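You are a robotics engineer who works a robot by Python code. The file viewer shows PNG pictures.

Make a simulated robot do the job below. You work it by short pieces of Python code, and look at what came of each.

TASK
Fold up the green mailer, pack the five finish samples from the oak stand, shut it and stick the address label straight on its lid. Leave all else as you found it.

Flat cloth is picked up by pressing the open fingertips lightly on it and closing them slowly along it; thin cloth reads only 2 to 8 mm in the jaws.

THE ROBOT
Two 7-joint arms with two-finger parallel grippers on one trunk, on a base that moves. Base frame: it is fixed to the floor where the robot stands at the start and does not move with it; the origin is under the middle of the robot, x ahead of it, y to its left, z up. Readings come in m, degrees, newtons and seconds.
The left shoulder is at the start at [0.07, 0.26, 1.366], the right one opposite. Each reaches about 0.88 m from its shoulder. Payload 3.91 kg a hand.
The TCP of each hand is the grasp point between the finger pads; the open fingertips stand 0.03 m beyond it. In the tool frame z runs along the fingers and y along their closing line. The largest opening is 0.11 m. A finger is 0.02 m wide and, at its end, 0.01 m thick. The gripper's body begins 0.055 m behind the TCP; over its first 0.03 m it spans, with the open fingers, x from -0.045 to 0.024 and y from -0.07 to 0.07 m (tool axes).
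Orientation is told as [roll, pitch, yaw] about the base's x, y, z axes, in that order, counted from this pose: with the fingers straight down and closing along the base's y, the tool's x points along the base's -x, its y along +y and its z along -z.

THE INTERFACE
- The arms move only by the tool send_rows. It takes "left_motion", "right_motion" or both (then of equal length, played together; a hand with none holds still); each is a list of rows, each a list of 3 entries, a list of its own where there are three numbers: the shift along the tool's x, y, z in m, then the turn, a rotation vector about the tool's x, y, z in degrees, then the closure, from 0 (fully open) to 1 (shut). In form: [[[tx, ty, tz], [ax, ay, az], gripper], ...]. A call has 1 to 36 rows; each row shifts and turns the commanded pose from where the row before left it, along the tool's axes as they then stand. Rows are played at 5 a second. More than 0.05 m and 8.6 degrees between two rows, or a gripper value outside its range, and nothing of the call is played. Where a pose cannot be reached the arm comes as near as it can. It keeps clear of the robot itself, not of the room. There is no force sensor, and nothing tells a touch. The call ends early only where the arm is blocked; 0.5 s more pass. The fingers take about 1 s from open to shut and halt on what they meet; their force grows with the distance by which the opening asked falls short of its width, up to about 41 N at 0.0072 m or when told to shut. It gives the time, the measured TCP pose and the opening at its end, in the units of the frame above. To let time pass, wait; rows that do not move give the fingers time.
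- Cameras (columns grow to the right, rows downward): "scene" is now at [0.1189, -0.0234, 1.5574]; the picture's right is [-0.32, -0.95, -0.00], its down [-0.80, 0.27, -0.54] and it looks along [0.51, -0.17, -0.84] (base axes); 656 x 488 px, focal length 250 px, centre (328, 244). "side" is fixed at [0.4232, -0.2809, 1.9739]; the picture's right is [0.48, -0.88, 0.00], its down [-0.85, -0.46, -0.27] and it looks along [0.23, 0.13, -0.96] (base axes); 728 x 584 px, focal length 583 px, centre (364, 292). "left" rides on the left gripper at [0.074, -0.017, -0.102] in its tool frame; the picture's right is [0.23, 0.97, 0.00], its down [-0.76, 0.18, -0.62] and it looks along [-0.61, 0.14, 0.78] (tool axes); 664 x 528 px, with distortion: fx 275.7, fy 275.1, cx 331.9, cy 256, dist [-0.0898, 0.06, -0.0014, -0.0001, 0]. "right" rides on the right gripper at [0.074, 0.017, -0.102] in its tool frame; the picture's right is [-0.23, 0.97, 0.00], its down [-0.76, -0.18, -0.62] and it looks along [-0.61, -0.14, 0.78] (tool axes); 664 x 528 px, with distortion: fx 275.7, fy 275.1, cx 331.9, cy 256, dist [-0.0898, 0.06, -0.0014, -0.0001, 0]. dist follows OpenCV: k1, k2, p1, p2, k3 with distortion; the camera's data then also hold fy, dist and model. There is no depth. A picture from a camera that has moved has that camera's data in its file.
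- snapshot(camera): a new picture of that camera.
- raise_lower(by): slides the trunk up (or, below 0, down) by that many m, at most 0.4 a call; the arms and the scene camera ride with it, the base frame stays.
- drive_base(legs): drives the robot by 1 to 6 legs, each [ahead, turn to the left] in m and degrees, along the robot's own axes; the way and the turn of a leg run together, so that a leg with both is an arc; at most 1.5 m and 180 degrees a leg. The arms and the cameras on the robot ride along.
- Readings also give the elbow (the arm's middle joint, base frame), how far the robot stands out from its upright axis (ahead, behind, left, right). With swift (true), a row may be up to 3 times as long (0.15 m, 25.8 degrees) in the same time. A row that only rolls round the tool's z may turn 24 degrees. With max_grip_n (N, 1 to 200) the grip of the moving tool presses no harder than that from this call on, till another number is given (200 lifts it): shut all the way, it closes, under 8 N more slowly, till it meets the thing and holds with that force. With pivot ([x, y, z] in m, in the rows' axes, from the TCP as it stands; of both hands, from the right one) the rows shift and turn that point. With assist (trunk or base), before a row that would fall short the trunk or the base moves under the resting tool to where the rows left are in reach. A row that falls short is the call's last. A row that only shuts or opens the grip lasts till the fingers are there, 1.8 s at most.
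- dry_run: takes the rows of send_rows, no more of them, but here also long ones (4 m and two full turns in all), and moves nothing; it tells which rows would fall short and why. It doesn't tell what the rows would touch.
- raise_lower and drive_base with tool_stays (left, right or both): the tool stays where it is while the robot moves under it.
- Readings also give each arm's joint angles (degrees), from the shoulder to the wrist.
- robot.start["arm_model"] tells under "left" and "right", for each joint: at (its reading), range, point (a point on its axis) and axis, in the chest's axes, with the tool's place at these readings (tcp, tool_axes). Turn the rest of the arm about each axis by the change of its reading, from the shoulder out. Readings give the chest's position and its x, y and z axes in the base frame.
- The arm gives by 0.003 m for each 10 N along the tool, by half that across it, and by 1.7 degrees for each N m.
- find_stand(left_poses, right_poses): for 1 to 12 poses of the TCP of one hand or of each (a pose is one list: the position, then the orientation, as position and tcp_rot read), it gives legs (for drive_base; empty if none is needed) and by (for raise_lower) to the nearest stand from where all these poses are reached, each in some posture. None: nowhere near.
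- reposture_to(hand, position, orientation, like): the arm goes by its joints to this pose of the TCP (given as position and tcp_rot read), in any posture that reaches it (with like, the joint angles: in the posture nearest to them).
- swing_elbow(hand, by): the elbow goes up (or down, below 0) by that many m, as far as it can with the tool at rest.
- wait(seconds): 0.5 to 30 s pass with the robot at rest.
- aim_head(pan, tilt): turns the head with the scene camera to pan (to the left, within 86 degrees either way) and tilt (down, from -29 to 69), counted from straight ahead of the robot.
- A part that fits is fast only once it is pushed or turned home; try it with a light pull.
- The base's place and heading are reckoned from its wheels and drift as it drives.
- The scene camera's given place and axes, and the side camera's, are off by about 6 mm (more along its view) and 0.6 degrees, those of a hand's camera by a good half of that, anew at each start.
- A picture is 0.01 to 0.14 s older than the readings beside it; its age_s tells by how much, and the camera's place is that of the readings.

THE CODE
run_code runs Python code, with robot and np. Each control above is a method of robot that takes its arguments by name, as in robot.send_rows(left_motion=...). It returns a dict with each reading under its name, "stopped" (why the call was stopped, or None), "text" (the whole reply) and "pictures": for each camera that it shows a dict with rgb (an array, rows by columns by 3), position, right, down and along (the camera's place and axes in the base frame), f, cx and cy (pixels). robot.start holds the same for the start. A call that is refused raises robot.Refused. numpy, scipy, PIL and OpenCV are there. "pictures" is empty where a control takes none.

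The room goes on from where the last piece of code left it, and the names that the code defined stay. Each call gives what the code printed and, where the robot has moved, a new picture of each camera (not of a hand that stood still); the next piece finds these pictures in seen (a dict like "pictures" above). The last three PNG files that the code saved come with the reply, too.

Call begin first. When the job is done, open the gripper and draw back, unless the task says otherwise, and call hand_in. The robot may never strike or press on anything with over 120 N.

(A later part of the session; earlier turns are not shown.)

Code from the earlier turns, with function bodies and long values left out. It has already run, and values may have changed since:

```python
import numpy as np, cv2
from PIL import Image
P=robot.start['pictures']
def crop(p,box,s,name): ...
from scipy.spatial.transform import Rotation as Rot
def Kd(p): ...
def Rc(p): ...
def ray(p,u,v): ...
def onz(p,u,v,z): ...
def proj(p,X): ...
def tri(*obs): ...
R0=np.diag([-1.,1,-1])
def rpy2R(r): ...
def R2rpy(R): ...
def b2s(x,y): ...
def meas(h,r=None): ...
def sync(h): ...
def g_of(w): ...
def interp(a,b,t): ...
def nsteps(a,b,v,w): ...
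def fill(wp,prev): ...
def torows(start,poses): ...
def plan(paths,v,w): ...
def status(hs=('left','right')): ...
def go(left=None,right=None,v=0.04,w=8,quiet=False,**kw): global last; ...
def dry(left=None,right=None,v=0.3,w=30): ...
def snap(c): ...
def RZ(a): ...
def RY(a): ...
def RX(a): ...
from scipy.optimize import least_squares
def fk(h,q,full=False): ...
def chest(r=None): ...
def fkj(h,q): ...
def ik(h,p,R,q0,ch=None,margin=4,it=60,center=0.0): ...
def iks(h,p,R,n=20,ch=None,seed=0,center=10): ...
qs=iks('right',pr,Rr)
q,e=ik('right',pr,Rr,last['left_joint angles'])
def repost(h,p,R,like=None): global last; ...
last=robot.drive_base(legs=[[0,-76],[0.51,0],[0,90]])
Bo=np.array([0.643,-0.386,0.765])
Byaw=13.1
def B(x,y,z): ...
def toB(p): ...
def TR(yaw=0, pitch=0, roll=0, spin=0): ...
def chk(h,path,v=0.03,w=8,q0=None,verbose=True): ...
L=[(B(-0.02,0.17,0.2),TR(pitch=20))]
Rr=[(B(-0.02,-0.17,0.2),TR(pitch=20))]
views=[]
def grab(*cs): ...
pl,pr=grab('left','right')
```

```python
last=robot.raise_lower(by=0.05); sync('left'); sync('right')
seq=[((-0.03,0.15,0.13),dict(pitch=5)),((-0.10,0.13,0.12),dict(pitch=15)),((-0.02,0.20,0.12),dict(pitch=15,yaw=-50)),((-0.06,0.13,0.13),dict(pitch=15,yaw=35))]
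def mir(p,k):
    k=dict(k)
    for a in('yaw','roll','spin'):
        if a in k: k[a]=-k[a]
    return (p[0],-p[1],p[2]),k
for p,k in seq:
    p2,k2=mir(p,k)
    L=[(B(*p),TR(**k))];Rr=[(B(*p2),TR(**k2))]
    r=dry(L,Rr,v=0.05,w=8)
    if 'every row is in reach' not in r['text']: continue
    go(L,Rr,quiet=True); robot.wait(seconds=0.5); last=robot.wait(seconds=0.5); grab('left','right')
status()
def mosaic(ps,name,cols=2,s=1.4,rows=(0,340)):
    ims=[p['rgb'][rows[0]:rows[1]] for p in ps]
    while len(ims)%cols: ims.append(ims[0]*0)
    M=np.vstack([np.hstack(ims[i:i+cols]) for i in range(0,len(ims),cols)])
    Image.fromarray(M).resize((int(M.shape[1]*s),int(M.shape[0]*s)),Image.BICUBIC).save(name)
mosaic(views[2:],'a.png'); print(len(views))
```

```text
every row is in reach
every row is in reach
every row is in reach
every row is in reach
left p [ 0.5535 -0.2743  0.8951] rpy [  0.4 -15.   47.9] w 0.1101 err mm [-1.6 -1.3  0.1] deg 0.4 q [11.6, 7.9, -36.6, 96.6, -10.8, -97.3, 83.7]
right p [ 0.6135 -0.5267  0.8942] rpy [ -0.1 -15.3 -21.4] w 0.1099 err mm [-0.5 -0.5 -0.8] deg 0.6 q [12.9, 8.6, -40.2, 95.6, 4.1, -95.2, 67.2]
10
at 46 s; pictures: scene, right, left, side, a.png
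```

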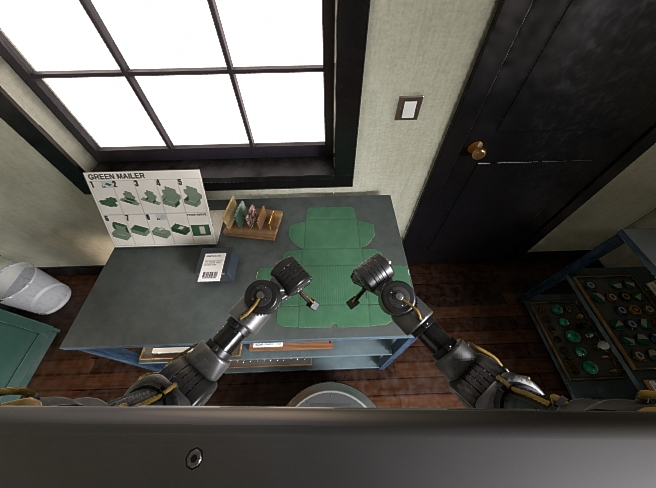

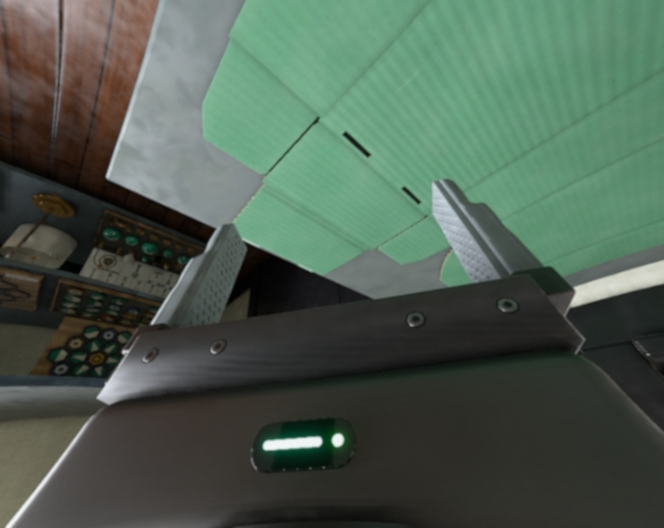

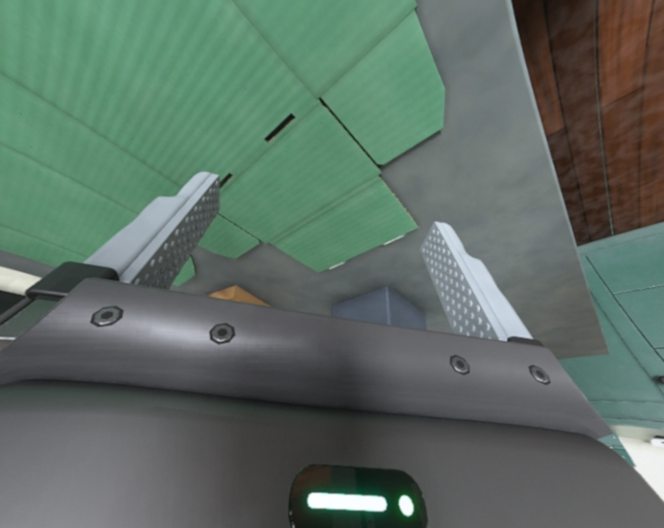

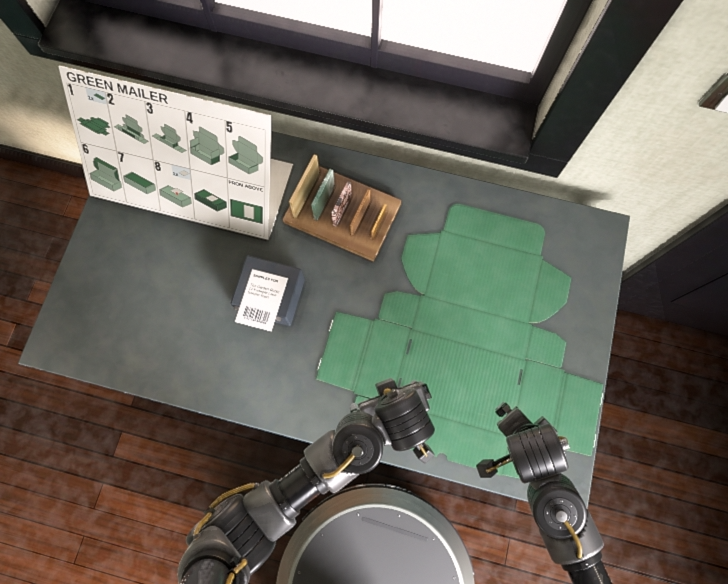

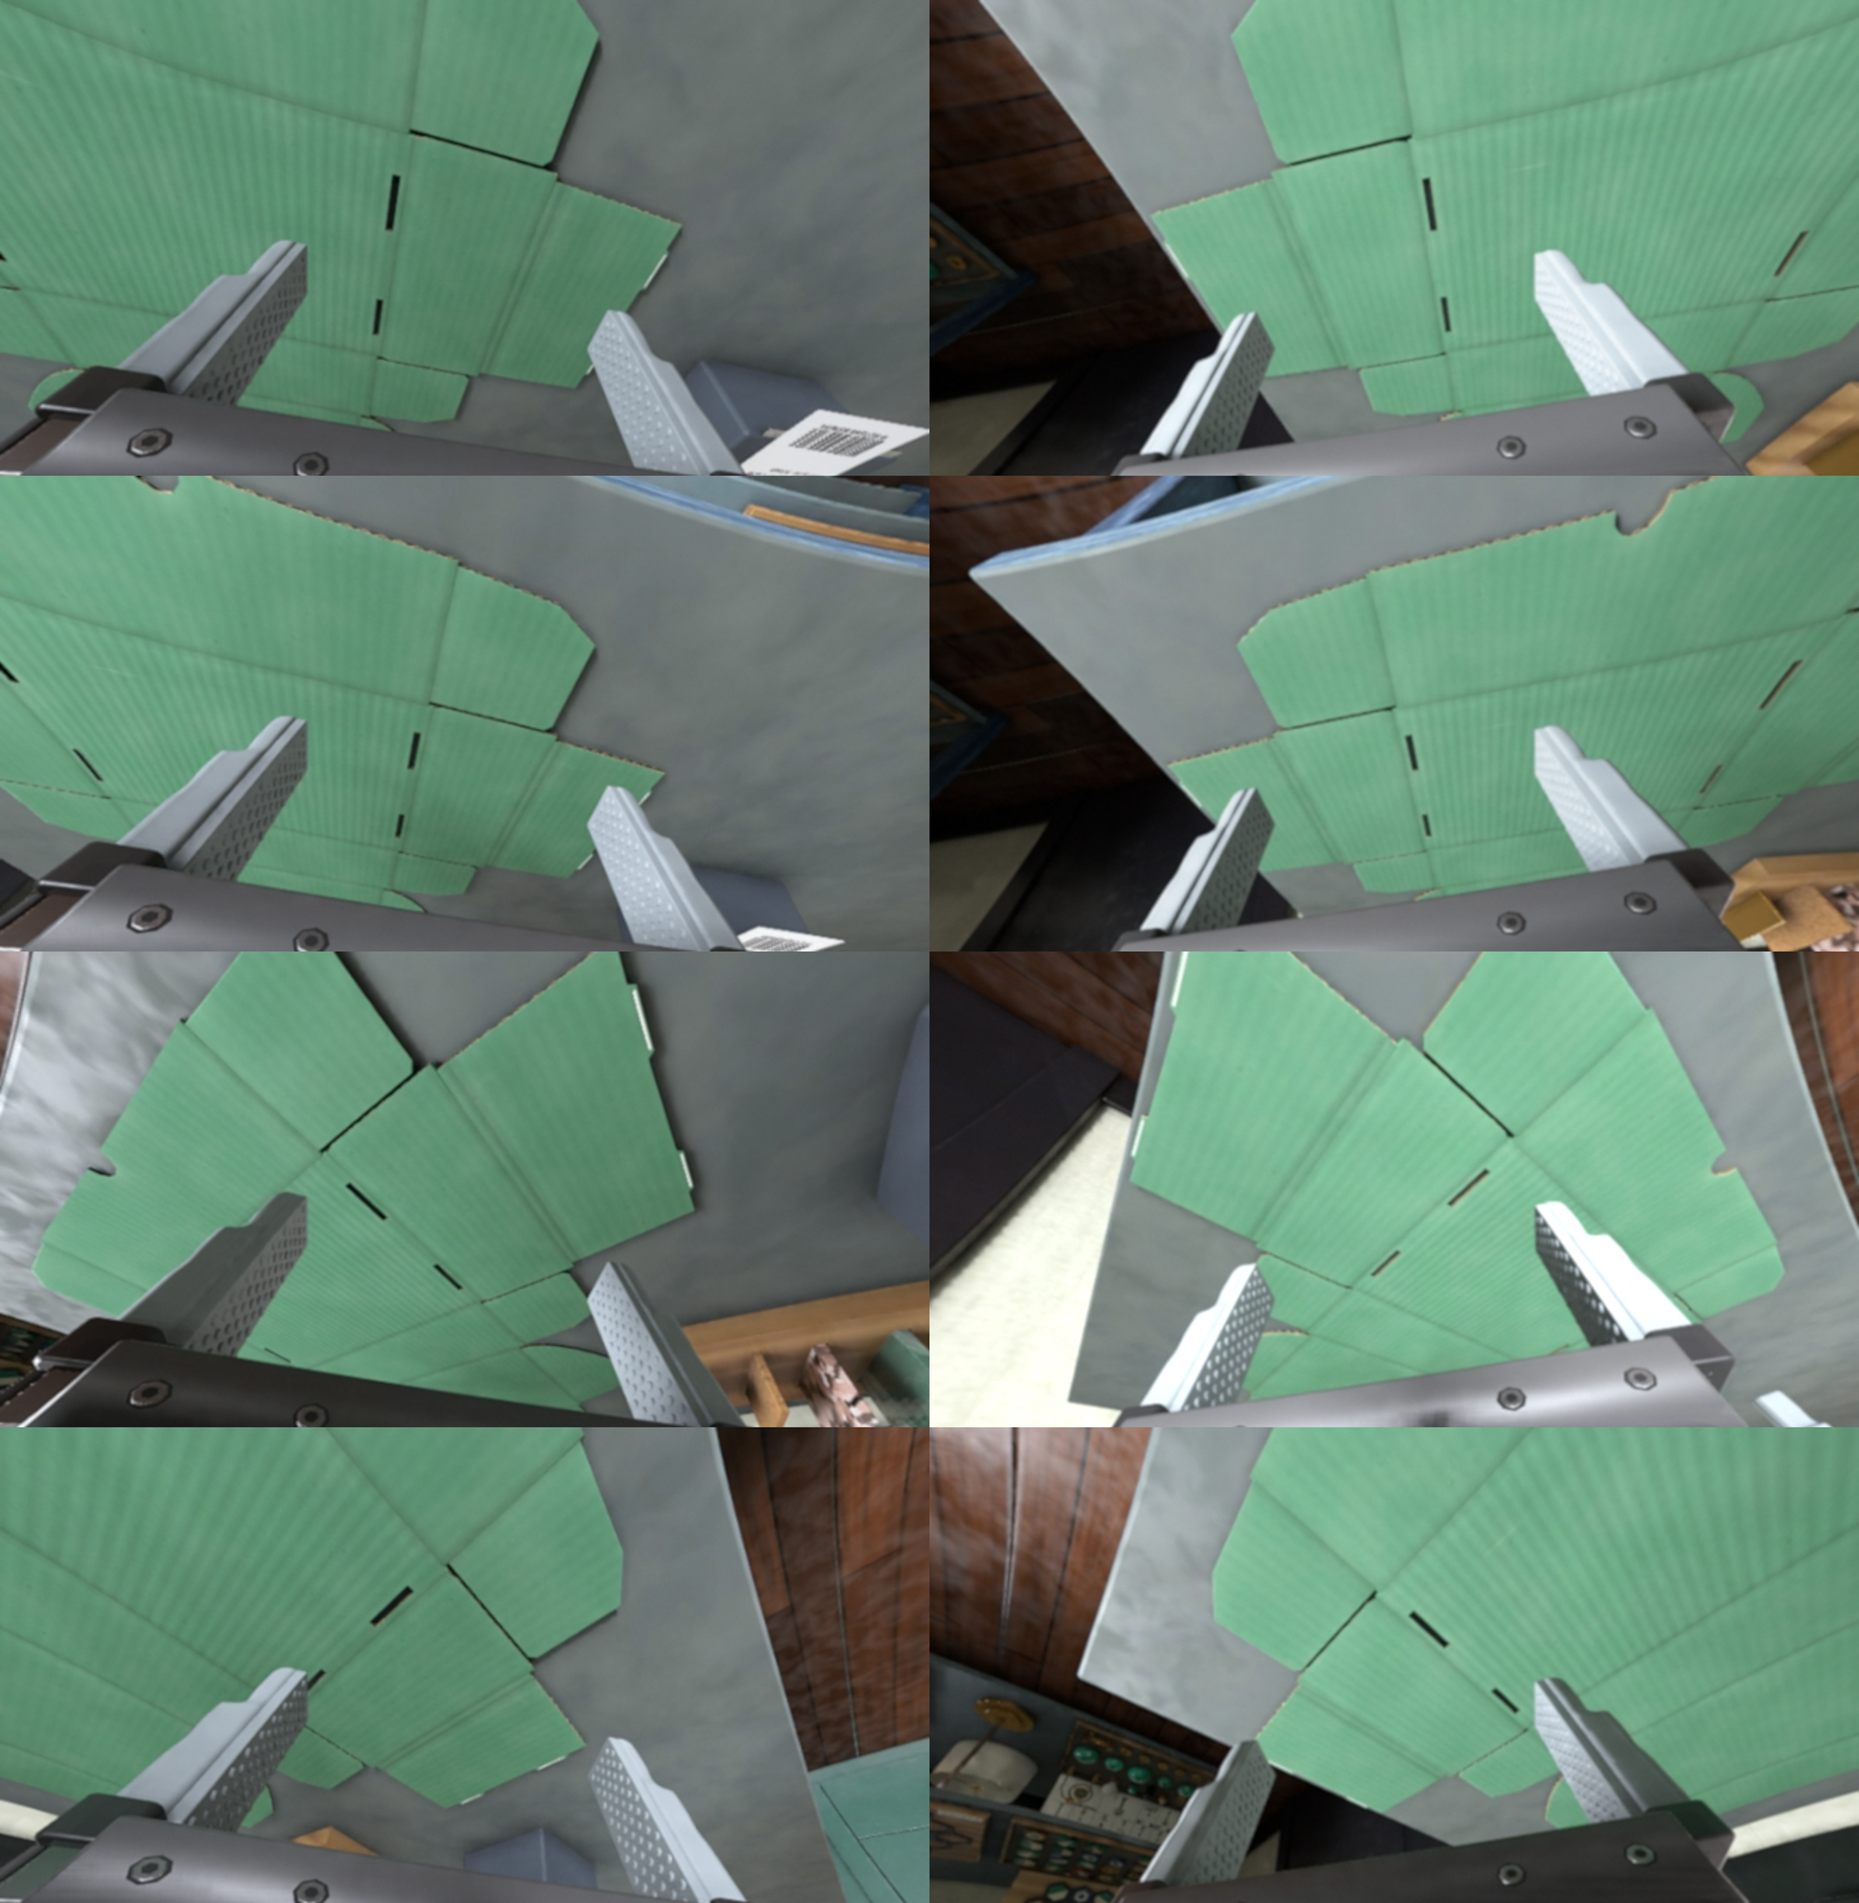

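```python
raw={2:dict(LS1a=(396,176),LS1b=(390,229),LS2a=(379,300),LS2b=(377,334),LEo=(682,225),LEb=(578,388),LC=(411,131),LEar=(598,38)),
3:dict(RS1a=(1426,179),RS1b=(1433,230),RS2a=(1444,298),RS2b=(1447,331),REo=(1152,214),RC=(1410,137),REar=(1232,37),LS2a=(1805,233),LS2b=(1777,276)),
4:dict(LS1a=(417,733),LS1b=(412,768),LS2a=(401,815),LS2b=(399,837),LEo=(665,773),LEb=(570,877),LC=(431,703),LEar=(595,647),RS2a=(76,750),RS2b=(101,780),RS1b=(16,681),LF=(458,563)),
5:dict(RS1a=(1409,736),RS1b=(1415,769),RS2a=(1425,815),RS2b=(1428,836),REo=(1169,766),RC=(1393,709),REar=(1238,647),LS1a=(1800,661),LS1b=(1762,708),LS2a=(1720,766),LS2b=(1702,793),RF=(1368,574)),
6:dict(LS1a=(348,1185),LS1b=(384,1218),LS2a=(436,1266),LS2b=(460,1288),LEb=(694,1211),LC=(322,1151),LF=(181,1021)),
7:dict(RS1a=(1488,1171),RS1b=(1450,1204),RS2a=(1398,1252),RS2b=(1373,1275),REb=(1130,1182),RC=(1512,1136),RF=(1650,1008)),
8:dict(LS1a=(411,1589),LS1b=(373,1623),LS2a=(324,1672),LEo=(585,1745),LEb=(448,1807),LC=(448,1566),LEar=(622,1551)),
9:dict(RS1a=(1411,1614),RS1b=(1446,1645),RS2a=(1494,1690),RS2b=(1516,1710),RC=(1375,1592),REar=(1213,1579),REb=(1371,1808))}
obs=[]
for i,d in raw.items():
    for n,(x,y) in d.items():
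        obs.append((i,n,(x+.5)/1.4-.5-664*(i%2),(y+.5)/1.4-.5-340*((i-2)//2)))
for n,(u,v) in dict(LS1a=(281.5,11),LS1b=(279,58),LS2a=(274.5,113),LS2b=(273,140),LEo=(487,55),LEb=(406,184)).items(): obs.append((0,n,u,v))
for n,(u,v) in dict(RS1a=(357,24),RS1b=(361,68),RS2a=(366,119),RS2b=(368,145),REo=(156,54),REb=(240,184)).items(): obs.append((1,n,u,v))
names=sorted({o[1] for o in obs})
CAL={'left':np.zeros(6),'right':np.zeros(6)}
def adj(p,c):
    q=dict(p);R=Rc(p); q['position']=np.array(p['position'])+R@c[:3]; R2=R@Rot.from_rotvec(c[3:]).as_matrix()
    q['right'],q['down'],q['along']=R2.T; return q
X0={n:np.mean([onz(views[i],u,v,0.765) for i,m,u,v in obs if m==n],0) for n in names}
def resid(x):
    c={'left':x[:6],'right':x[6:12]}; X=dict(zip(names,x[12:12+3*len(names)].reshape(-1,3))); dv=x[12+3*len(names):].reshape(-1,6)
    V=[adj(adj(v,c[v['cam']]),dv[i]) for i,v in enumerate(views[:10])]
    r=[(proj(V[i],X[n])[0]-(u,v))/0.6 for i,n,u,v in obs]
    sg=np.r_[[0.004]*3,[0.006]*3]; sv=np.r_[[0.0005]*3,[0.0015]*3]
    return np.r_[np.concatenate(r),x[:6]/sg,x[6:12]/sg,(dv/sv).ravel()]
s=least_squares(resid,np.r_[np.zeros(12),np.concatenate([X0[n] for n in names]),np.zeros(60)],loss='soft_l1',x_scale=0.002)
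print(np.sqrt(np.mean(s.fun[:2*len(obs)]**2))*0.6, s.x[:12]); X=dict(zip(names,s.x[12:12+3*len(names)].reshape(-1,3)))
print(np.abs(s.x[12+3*len(names):].reshape(-1,6)).max(0))
for n in names: print(n,X[n],toB(X[n]))
```

```text
3.910380479935107 [ 0.0023 -0.0015  0.0053 -0.0085 -0.003  -0.0055 -0.0011 -0.0011 -0.0055 -0.0041  0.0069 -0.0019]
[0.0006 0.0007 0.0009 0.0039 0.0025 0.0007]
LC [ 0.5623 -0.2862  0.7631] [-0.056   0.1155 -0.0019]
LEar [ 0.4901 -0.2244  0.7625] [-0.1123  0.192  -0.0025]
LEb [ 0.6798 -0.0927  0.7658] [0.1023 0.2773 0.0008]
LEo [ 0.5357 -0.124   0.7642] [-0.0451  0.2795 -0.0008]
LF [ 0.4879 -0.3029  0.7637] [-0.1323  0.1161 -0.0013]
LS1a [ 0.5862 -0.2856  0.7643] [-0.0325  0.1107 -0.0007]
LS1b [ 0.618  -0.2787  0.7637] [-0.0001  0.1102 -0.0013]
LS2a [ 0.67   -0.2681  0.765 ] [ 0.0531  0.1087 -0.    ]
LS2b [ 0.7016 -0.2607  0.7646] [ 0.0854  0.1087 -0.0004]
RC [ 0.6142 -0.5301  0.7636] [-0.0607 -0.1338 -0.0014]
REar [ 0.572  -0.6142  0.7646] [-0.1208 -0.2062 -0.0004]
REb [ 0.8051 -0.6572  0.7607] [ 0.0964 -0.3009 -0.0043]
REo [ 0.6549 -0.6866  0.7654] [-0.0565 -0.2955  0.0004]
RF [ 0.539  -0.5439  0.7621] [-0.1371 -0.1302 -0.0029]
RS1a [ 0.6359 -0.5198  0.765 ] [-0.0372 -0.1287  0.    ]
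RS1b [ 0.6683 -0.513   0.7631] [-0.0042 -0.1295 -0.0019]
RS2a [ 0.72   -0.5018  0.7644] [ 0.0488 -0.1303 -0.0006]
RS2b [ 0.7513 -0.4958  0.7639] [ 0.0806 -0.1315 -0.0011]
at 46 s; pictures: none, as the robot has not moved
```

```python
rr=s.fun[:2*len(obs)].reshape(-1,2)*0.6
for o,r_ in zip(obs,rr):
    if np.linalg.norm(r_)>1.2: print(o,r_)
obs=[o for o,r_ in zip(obs,rr) if np.linalg.norm(r_)<2.5]
s=least_squares(resid,s.x,loss='soft_l1',x_scale=0.002)
print(np.sqrt(np.mean(s.fun[:2*len(obs)]**2))*0.6, s.x[:12]); X=dict(zip(names,s.x[12:12+3*len(names)].reshape(-1,3)))
CAL={'left':s.x[:6].copy(),'right':s.x[6:12].copy()}
Ls=np.mean([X[n] for n in names if n.startswith('LS')],0);Rs_=np.mean([X[n] for n in names if n.startswith('RS')],0)
Bo=(Ls+Rs_)/2; d=Ls-Rs_; Byaw=np.degrees(np.arctan2(-d[0],d[1])); print(Bo,Byaw)
for n in names: print(n,toB(X[n]))
print(last['text'])
```

```text
(8, 'LEo', 417.7142857142857, 226.28571428571445) [ 1.3632 -0.4977]
(8, 'LEar', 444.14285714285717, 87.71428571428578) [-2.1943 39.4185]
(9, 'RS2b', 418.7142857142858, 201.28571428571445) [0.1085 1.2198]
(9, 'REar', 202.28571428571433, 107.71428571428578) [ 0.2462 28.6585]
(9, 'REb', 315.1428571428572, 271.28571428571445) [8.5652 1.5025]
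0.36747595953157014 [ 0.0029 -0.0017  0.006  -0.0062 -0.0036 -0.0051 -0.0005 -0.     -0.0053  0.0016  0.0046 -0.0029]
[ 0.6689 -0.3903  0.7632] 12.045237078898175
LC [-0.0826  0.1245 -0.001 ]
LEar [-0.1399  0.2    -0.0011]
LEb [0.0725 0.2888 0.0019]
LEo [-0.0745  0.2886  0.    ]
LF [-0.1588  0.1238 -0.0001]
LS1a [-0.0591  0.12    0.0003]
LS1b [-0.0266  0.1201 -0.0004]
LS2a [0.0266 0.1195 0.0007]
LS2b [0.059  0.1201 0.0002]
RC [-0.0828 -0.1252 -0.0005]
REar [-0.1418 -0.1988  0.0023]
REb [ 0.0783 -0.2901 -0.0032]
REo [-0.0758 -0.2873  0.002 ]
RF [-0.1594 -0.1232 -0.0013]
RS1a [-0.0594 -0.1197  0.001 ]
RS1b [-0.0262 -0.1199 -0.0012]
RS2a [ 0.0268 -0.1198 -0.    ]
RS2b [ 0.0588 -0.1204 -0.0006]
time_s: 46.0
left_position: [0.5535, -0.2743, 0.8951]
left_tcp_rot: [0.4, -15.0, 47.9]
left_gripper_width: 0.1101
left_joint angles: [11.6, 7.9, -36.6, 96.6, -10.8, -97.3, 83.7]
left_elbow: [0.2491, -0.1663, 1.0499]
right_position: [0.6135, -0.5267, 0.8942]
right_tcp_rot: [-0.1, -15.3, -21.4]
right_gripper_width: 0.1099
right_joint angles: [12.9, 8.6, -40.2, 95.6, 4.1, -95.2, 67.2]
right_elbow: [0.3641, -0.7428, 1.0544]
trunk travel left (down, up): [-0.926, 0.014]
robot x, y, heading: [0.1361, -0.4848, 10.6]
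stands out: [0.51, 0.284, 0.364, 0.369]
chest position: [0.1364, -0.4839, 1.417]
chest axes: [[0.9829, 0.1842, -0.0001], [-0.1842, 0.9829, 0.0], [0.0001, 0.0, 1.0]]
head pan, tilt: [-0.1, 55.1]
at 46 s; pictures: none, as the robot has not moved
```

```python
sp=dict(LS1a=(388,855),LS1b=(403,793),LS2a=(430,695),LS2b=(444,637),RS1a=(843,980),RS1b=(855,918),RS2a=(876,820),RS2b=(887,758),LEo=(66,797),LEb=(146,527),REo=(1166,1103),REb=(1213,820),LF=(335,1046),RF=(808,1178),LC=(372,897),RC=(838,1030))
nom=dict(LS1a=(-.059,.12),LS1b=(-.0265,.12),LS2a=(.0265,.12),LS2b=(.059,.12),LEo=(-.0742,.2885),LEb=(.0742,.2885),LF=(-.159,.1235),LC=(-.0827,.1248))
for n in list(nom): nom['R'+n[1:]]=(nom[n][0],-nom[n][1])
def sidecam(x,p=None):
    q=adj(p or P['side'],x[:6]); Rz=RZ(x[8]); q['position']=Rz@(q['position']-Bo)+Bo+np.array([x[6],x[7],0])
    for k in('right','down','along'): q[k]=Rz@q[k]
    return q
def rs(x):
    q=sidecam(x); r=[(proj(q,B(*nom[n],0))[0]-b2s(*sp[n]))/0.4 for n in sp]
    return np.r_[np.concatenate(r),x[:3]/0.007,x[3:6]/0.008]
ss=least_squares(rs,np.zeros(9),x_scale=0.01); SX=ss.x; print(SX,np.sqrt(np.mean(ss.fun[:32]**2))*.4)
def fix(p,cam):
    if cam=='side': q=sidecam(SX,p)
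    elif cam in CAL: q=adj(p,CAL[cam])
    else: q=dict(p)
    q['cam']=cam; return q
def rect(p,xr,yr,z=0,res=0.0005,grid=0.02):
    xs=np.arange(xr[1],xr[0],-res);ys=np.arange(yr[1],yr[0],-res); YY,XX=np.meshgrid(ys,xs)
    Wp=Bo+np.stack([XX,YY,XX*0+z],-1).reshape(-1,3)@RZ(Byaw).T
    uv=projf(p,Wp).reshape(len(xs),len(ys),2).astype(np.float32)
    im=cv2.remap(p['rgb'],uv[...,0],uv[...,1],cv2.INTER_CUBIC); im=np.ascontiguousarray(im)
    if grid:
        for x in np.arange(np.ceil(xr[0]/grid),xr[1]/grid)*grid:
            r=int(round((xr[1]-x)/res)); cv2.line(im,(0,r),(10,r),(255,255,0)); cv2.putText(im,'%d'%round(x*1000),(12,r+4),0,0.4,(255,255,0))
            for y in np.arange(np.ceil(yr[0]/grid),yr[1]/grid)*grid: cv2.circle(im,(int(round((yr[1]-y)/res)),r),1,(255,255,0),-1)
        for y in np.arange(np.ceil(yr[0]/grid),yr[1]/grid)*grid:
            c=int(round((yr[1]-y)/res)); cv2.putText(im,'%d'%round(y*1000),(c-12,12),0,0.35,(255,255,0))
    return im
def projf(p,X):
    K,d=Kd(p); Xc=(np.atleast_2d(X)-np.array(p['position']))@Rc(p); z=np.maximum(Xc[:,2],1e-4); x=Xc[:,0]/z;y=Xc[:,1]/z; r2=np.minimum(x*x+y*y,6)
    k=1+d[0]*r2+d[1]*r2*r2; xd=x*k+2*d[2]*x*y+d[3]*(r2+2*x*x); yd=y*k+d[2]*(r2+2*y*y)+2*d[3]*x*y
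    return np.stack([K[0,0]*xd+K[0,2],K[1,1]*yd+K[1,2]],-1)
S0=fix(P['side'],'side')
Image.fromarray(rect(S0,(-0.25,0.48),(-0.34,0.5))).save('a.png')
def grab(*cs):
    out=[]
    for c in cs:
        p=fix(snap(c),c); out.append(p)
    return out if len(out)>1 else out[0]
L=[(B(-0.02,0.2,0.14),TR(yaw=-20,pitch=20)),(B(0.0,0.07,0.10),TR(yaw=-75,pitch=60))]
Rr=[(B(-0.02,-0.14,0.12),TR(pitch=5)),(B(0.02,-0.06,0.08),TR(yaw=70,pitch=0),0.7)]
chk('left',L);chk('right',Rr);r=dry(L,Rr,v=0.05,w=8)
```

```text
[-0.     -0.0021 -0.0074 -0.0039  0.0052 -0.0014  0.025   0.0042 -0.954 ] 0.43004897899892375
left worst 0.0 [ 27.  11. -27.  49. -56.  -1.  -4.]
right worst 0.0 [ 39.  -6. -28.  38. -43. -71.  -5.]
every row is in reach
at 46 s; pictures: scene, side, a.png
```

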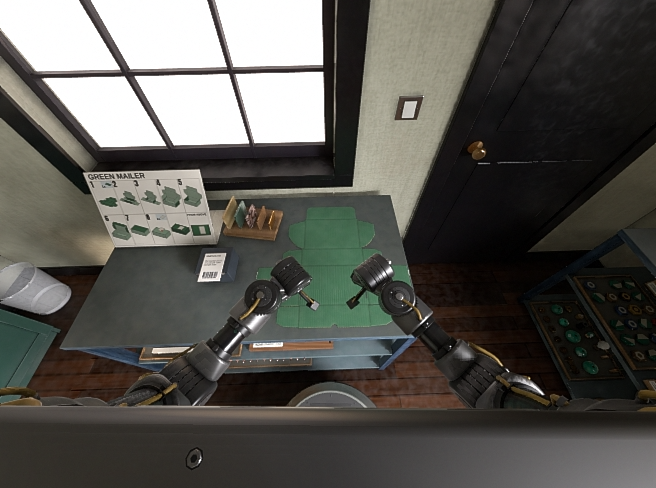

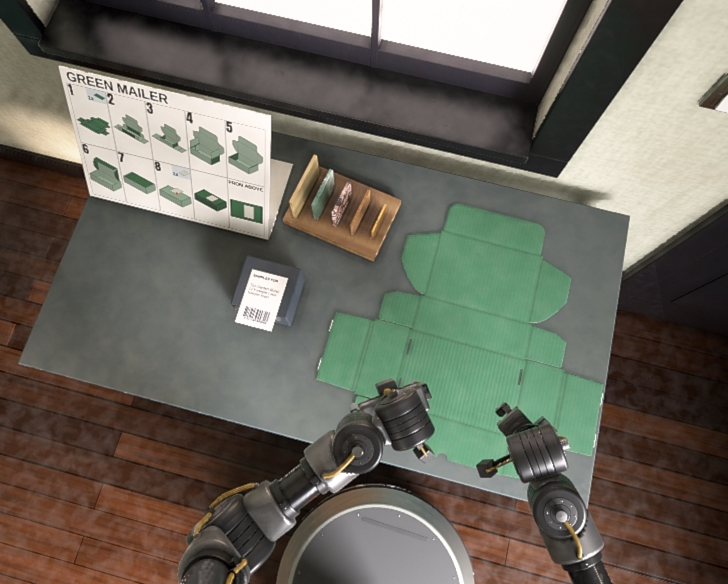

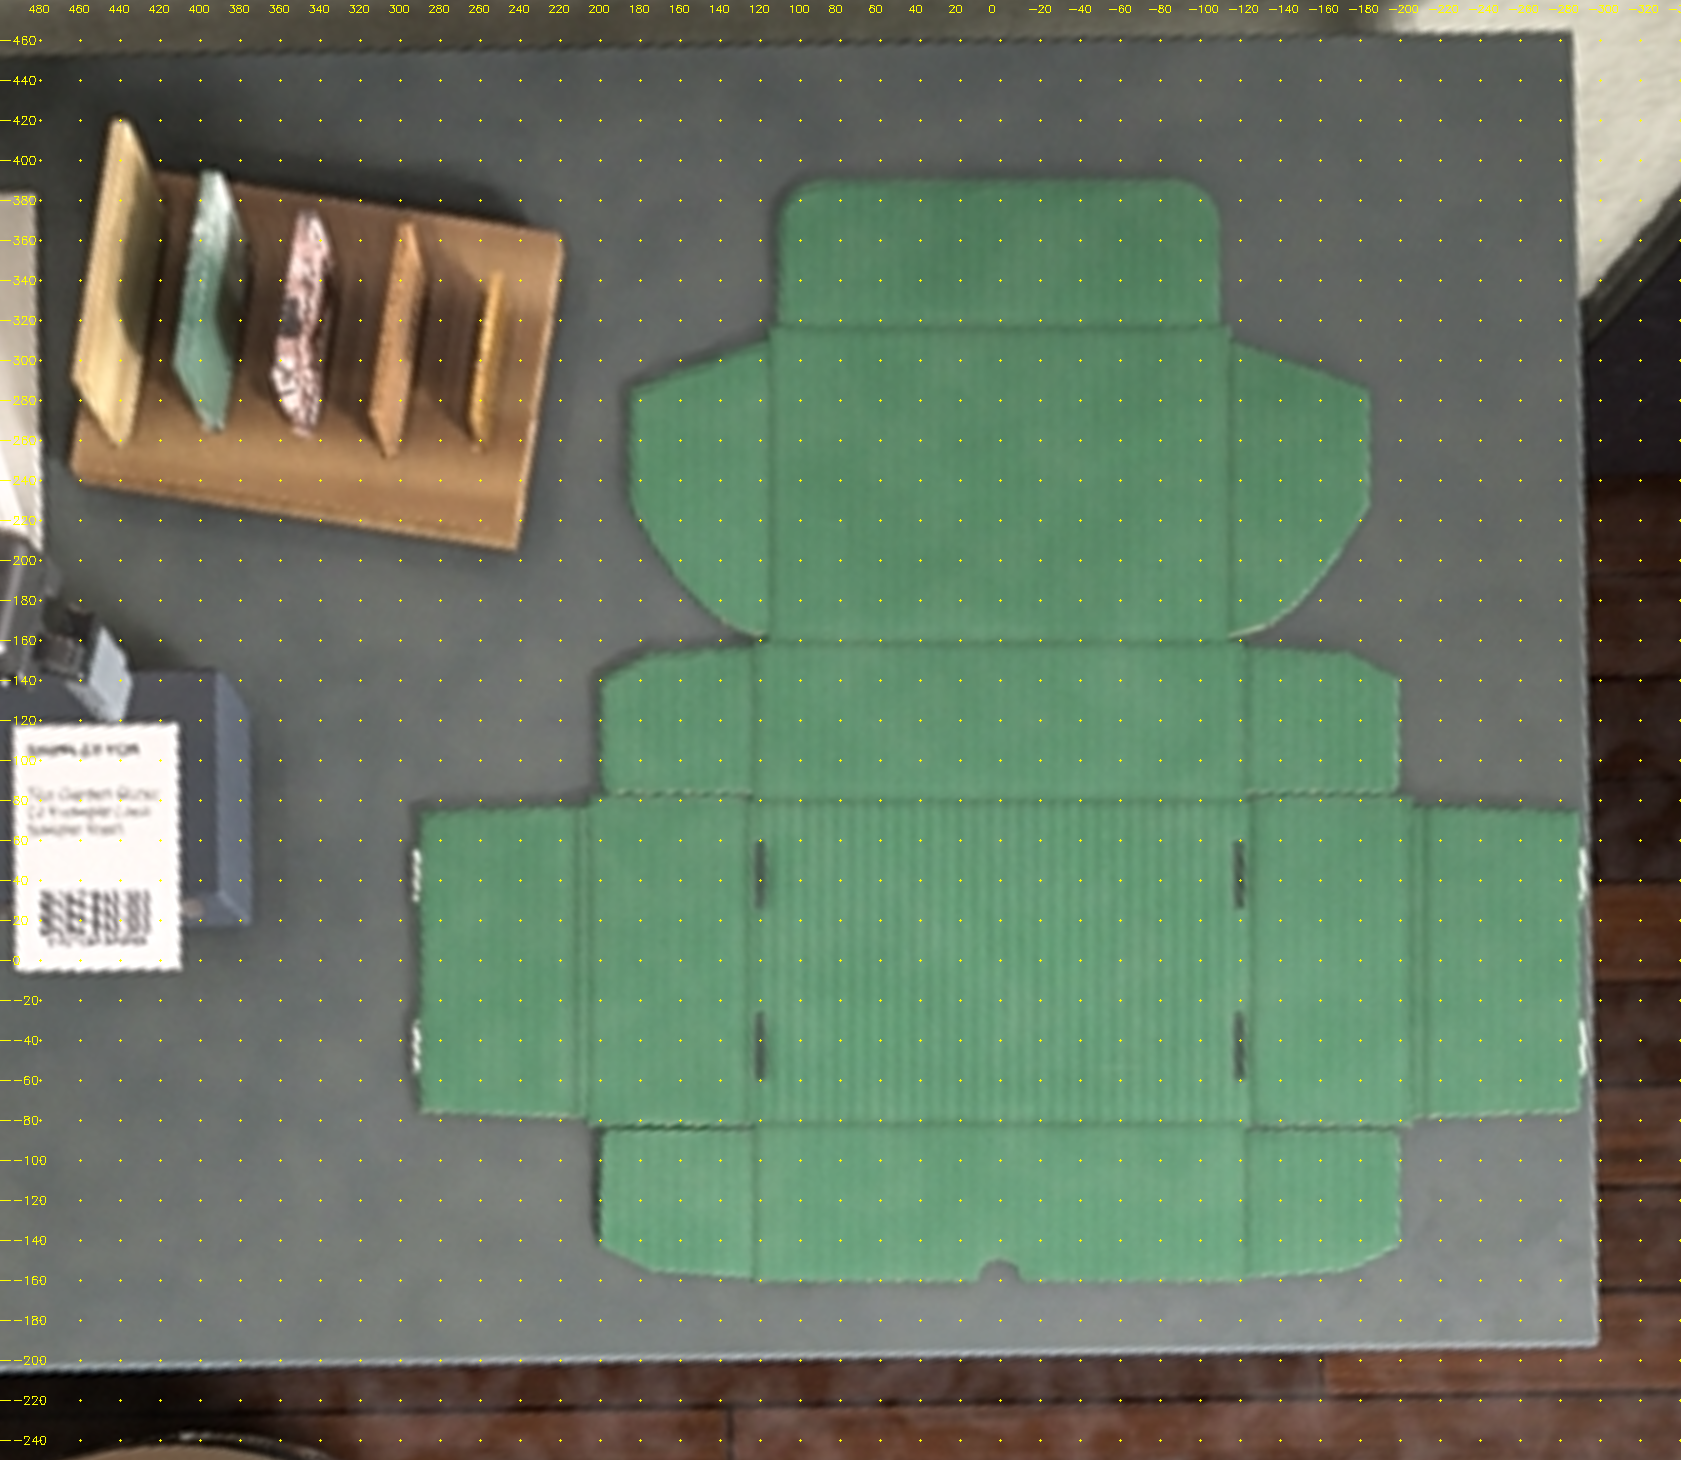

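```python
go(L,Rr)
p1=grab('left')
go(right=[(B(0.02,-0.05,0.08),TR(yaw=-10,pitch=0),1.0)])
p2=grab('left')
def zoom(p,X,half=80,s=5,flip=True):
    u,v=projf(p,X)[0]; M=np.array([[1/s,0,u-half],[0,1/s,v-half]]); im=cv2.warpAffine(p['rgb'],M,(int(2*half*s),int(2*half*s)),flags=cv2.INTER_CUBIC|cv2.WARP_INVERSE_MAP)
    return im[::-1,::-1] if flip and p.get('cam') in('left','right') else im
Image.fromarray(np.hstack([zoom(p1,B(0.02,-0.06,0.08),100,4.5),zoom(p2,B(0.02,-0.05,0.08),100,4.5)])).save('a.png')
```

```text
left p [ 0.654  -0.3222  0.8621] rpy [  0.1 -60.  -63. ] w 0.1101 err mm [-0.3 -0.4 -1.1] deg 0.1 q [25.3, 4.5, -5.0, 44.1, -64.7, -16.3, -18.6]
right p [ 0.7001 -0.4461  0.8444] rpy [ 0.1 -0.2 82.3] w 0.0326 err mm [-0.8 -1.3  1.2] deg 0.3 q [37.5, -6.1, -24.9, 40.7, -40.3, -73.6, -9.0]
right p [ 0.697  -0.4337  0.8438] rpy [-0.1 -0.3  2.2] w 0.0001 err mm [-1.9  1.3  0.6] deg 0.4 q [30.8, -11.5, -19.8, 48.1, -2.8, -80.6, 34.0]
at 53 s; pictures: scene, right, left, side, a.png
```

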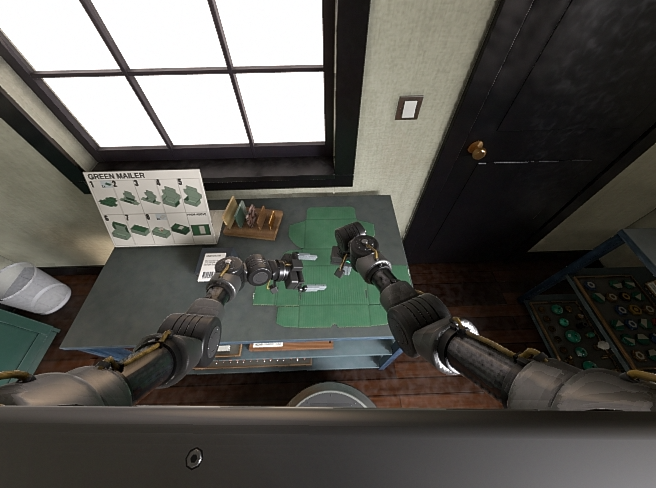

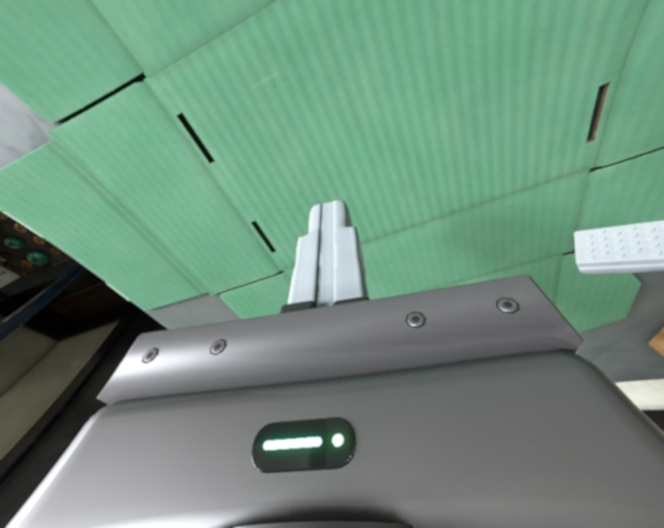

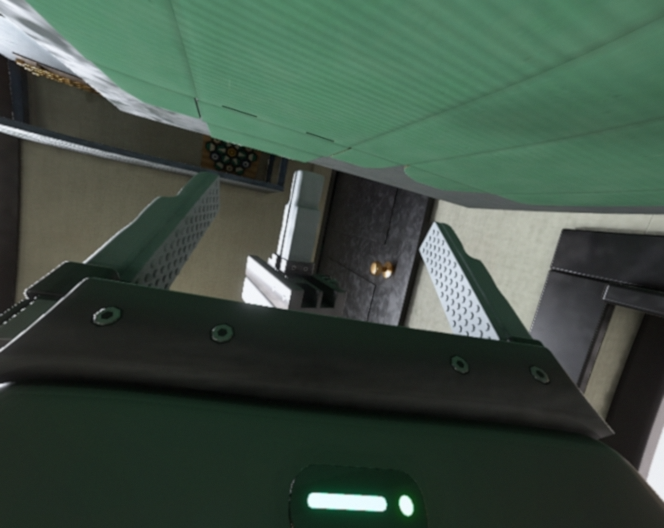

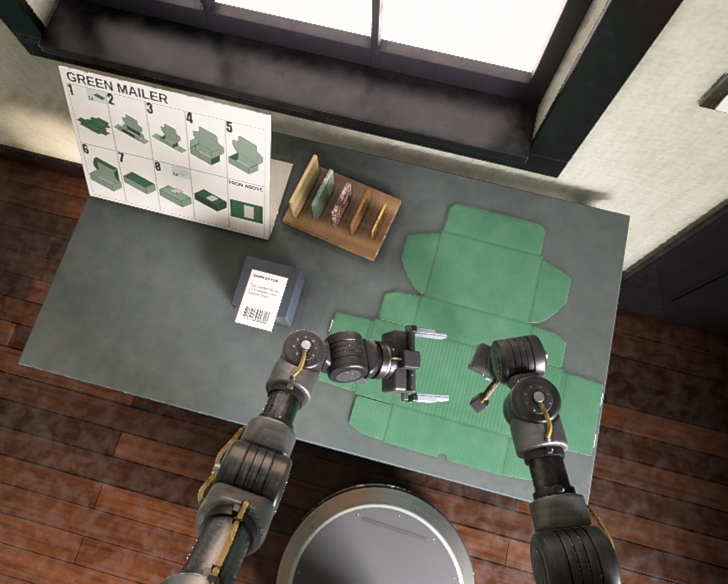

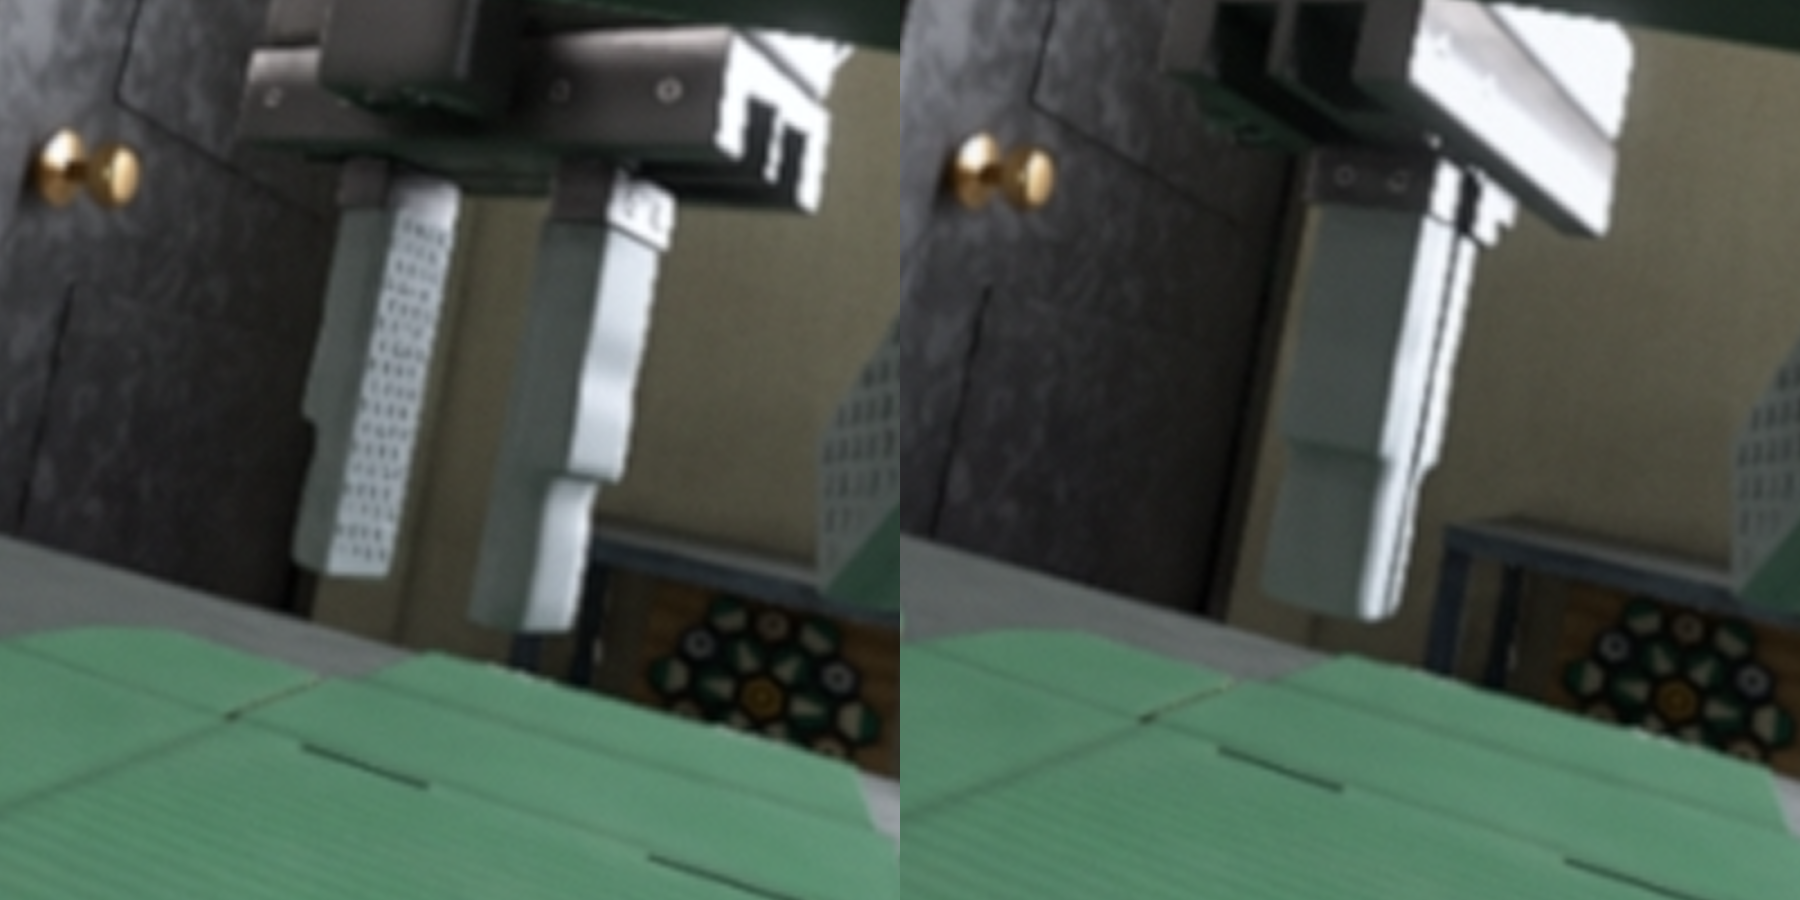

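```python
go(left=[(B(0.0,0.16,0.13),TR(yaw=-75,pitch=40))],quiet=True)
def hold(h,n=2):
    return go(**{h:[(None,None,None)]*n},quiet=True)
def probe(h,p,R,zs):
    out=[]
    for z in zs:
        go(**{h:[(np.array([p[0],p[1],z]),R)]},quiet=True); m=meas(h)[0]; out.append((z,m[2])); print(round(z,4),m,round((m[2]-z)*1000,1))
        if m[2]-z>0.003: break
    return out
go(right=[(B(0.0,-0.02,0.04),TR())])
o=probe('right',B(0,-0.02,0),TR(),np.arange(0.798,0.787,-0.001))
hold('right'); status(['right'])
go(right=[(B(0.0,-0.02,0.05),TR())])
```

```text
right p [ 0.6713 -0.4097  0.804 ] rpy [-0.2 -0.3 12. ] w 0.0001 err mm [-1.7  0.1  0.8] deg 0.4 q [33.2, -13.2, -25.1, 35.1, -9.3, -70.1, 35.2]
0.798 [ 0.6725 -0.4091  0.7978] -0.2
0.797 [ 0.6712 -0.4095  0.7972] 0.2
0.796 [ 0.67   -0.4102  0.7954] -0.6
0.795 [ 0.6709 -0.4101  0.7948] -0.2
0.794 [ 0.671  -0.41    0.7949] 0.9
0.793 [ 0.671  -0.4102  0.7929] -0.1
0.792 [ 0.6711 -0.4101  0.7928] 0.8
0.791 [ 0.6712 -0.41    0.7928] 1.8
0.79 [ 0.6712 -0.4099  0.7928] 2.8
0.789 [ 0.6712 -0.4099  0.7927] 3.7
right p [ 0.6713 -0.4099  0.7927] rpy [-0.1 -0.2 12. ] w 0.0001 err mm [-1.7 -0.1  3.7] deg 0.2 q [35.8, -14.4, -24.7, 27.5, -8.3, -65.4, 34.1]
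right p [ 0.6722 -0.4109  0.813 ] rpy [-0.1 -0.3 12. ] w 0.0001 err mm [-0.8 -1.1 -0.2] deg 0.3 q [32.0, -12.5, -24.6, 39.8, -10.1, -73.4, 35.5]
at 61 s; pictures: scene, right, left, side
```

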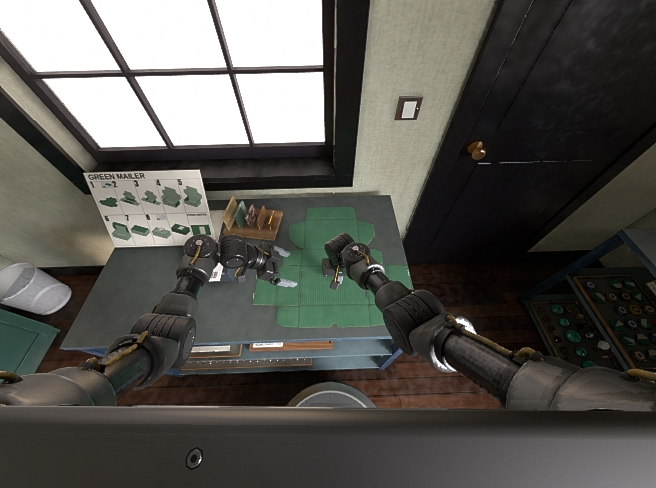

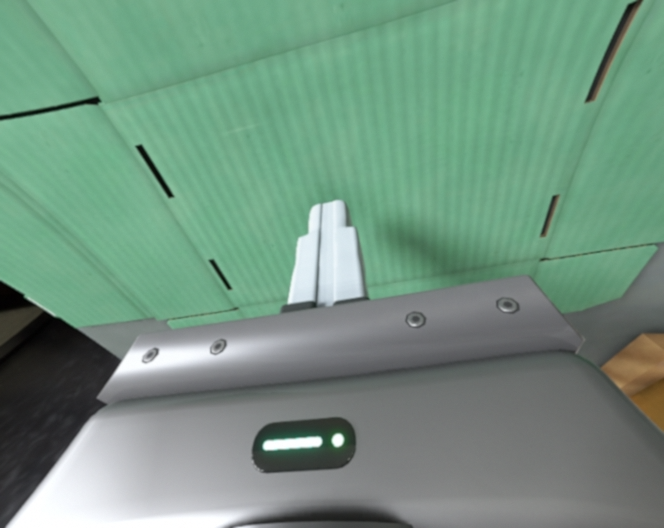

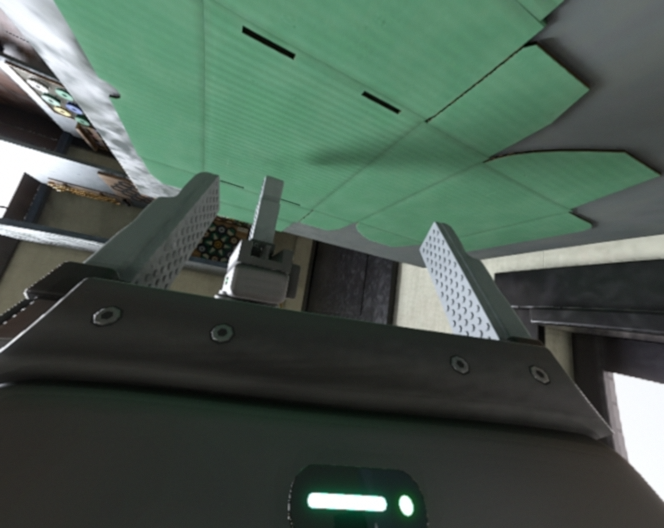

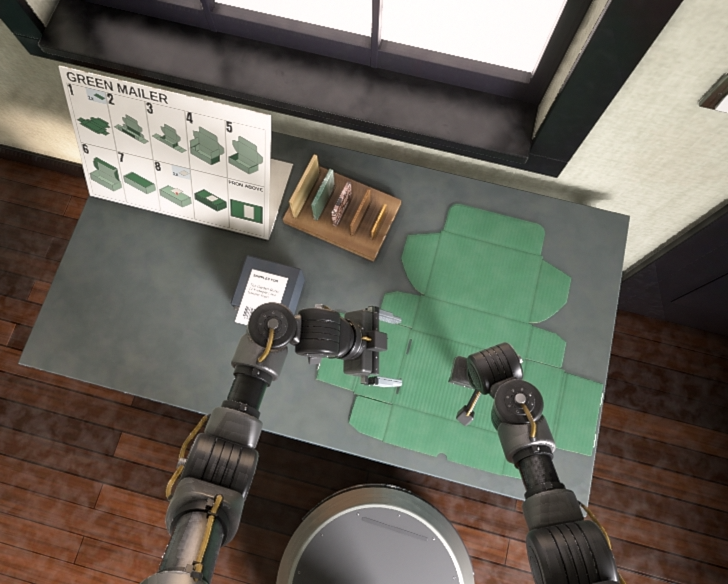

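```python
Bo[2]=0.7628
go(left=[(B(0.0,0.16,0.20),TR(yaw=-75,pitch=40))],right=[(B(-0.02,-0.08,0.14),TR(pitch=10))],quiet=True)
last=robot.raise_lower(by=-0.06); sync('left'); sync('right')
go(right=[(B(-0.13,-0.245,0.06),TR(yaw=30)),(B(-0.13,-0.245,0.036),TR(yaw=30))])
o=probe('right',B(-0.13,-0.245,0),TR(yaw=30),np.arange(0.793,0.785,-0.001))
go(right=[(B(-0.13,-0.245,0.06),TR(yaw=30))])
print(last['chest position'])
```

```text
right p [ 0.5944 -0.6586  0.7971] rpy [ 0.1  0.  42.1] w 0.0001 err mm [ 1.5 -1.6 -1.7] deg 0.1 q [1.0, -0.2, -0.2, 96.4, -0.6, -97.4, -30.6]
0.793 [ 0.5941 -0.6569  0.7905] -2.5
0.792 [ 0.5943 -0.6569  0.7903] -1.7
0.791 [ 0.5943 -0.6569  0.7903] -0.7
0.79 [ 0.5942 -0.6569  0.7903] 0.3
0.789 [ 0.5942 -0.6569  0.7903] 1.3
0.788 [ 0.5942 -0.6569  0.7903] 2.3
0.787 [ 0.5942 -0.6569  0.7903] 3.3
right p [ 0.5935 -0.6583  0.822 ] rpy [ 0.  -0.2 42.1] w 0.0001 err mm [ 0.6 -1.3 -0.8] deg 0.2 q [1.2, -0.3, -0.1, 100.8, -0.7, -101.9, -30.6]
[0.1353, -0.482, 1.3555]
at 69 s; pictures: scene, right, left, side
```

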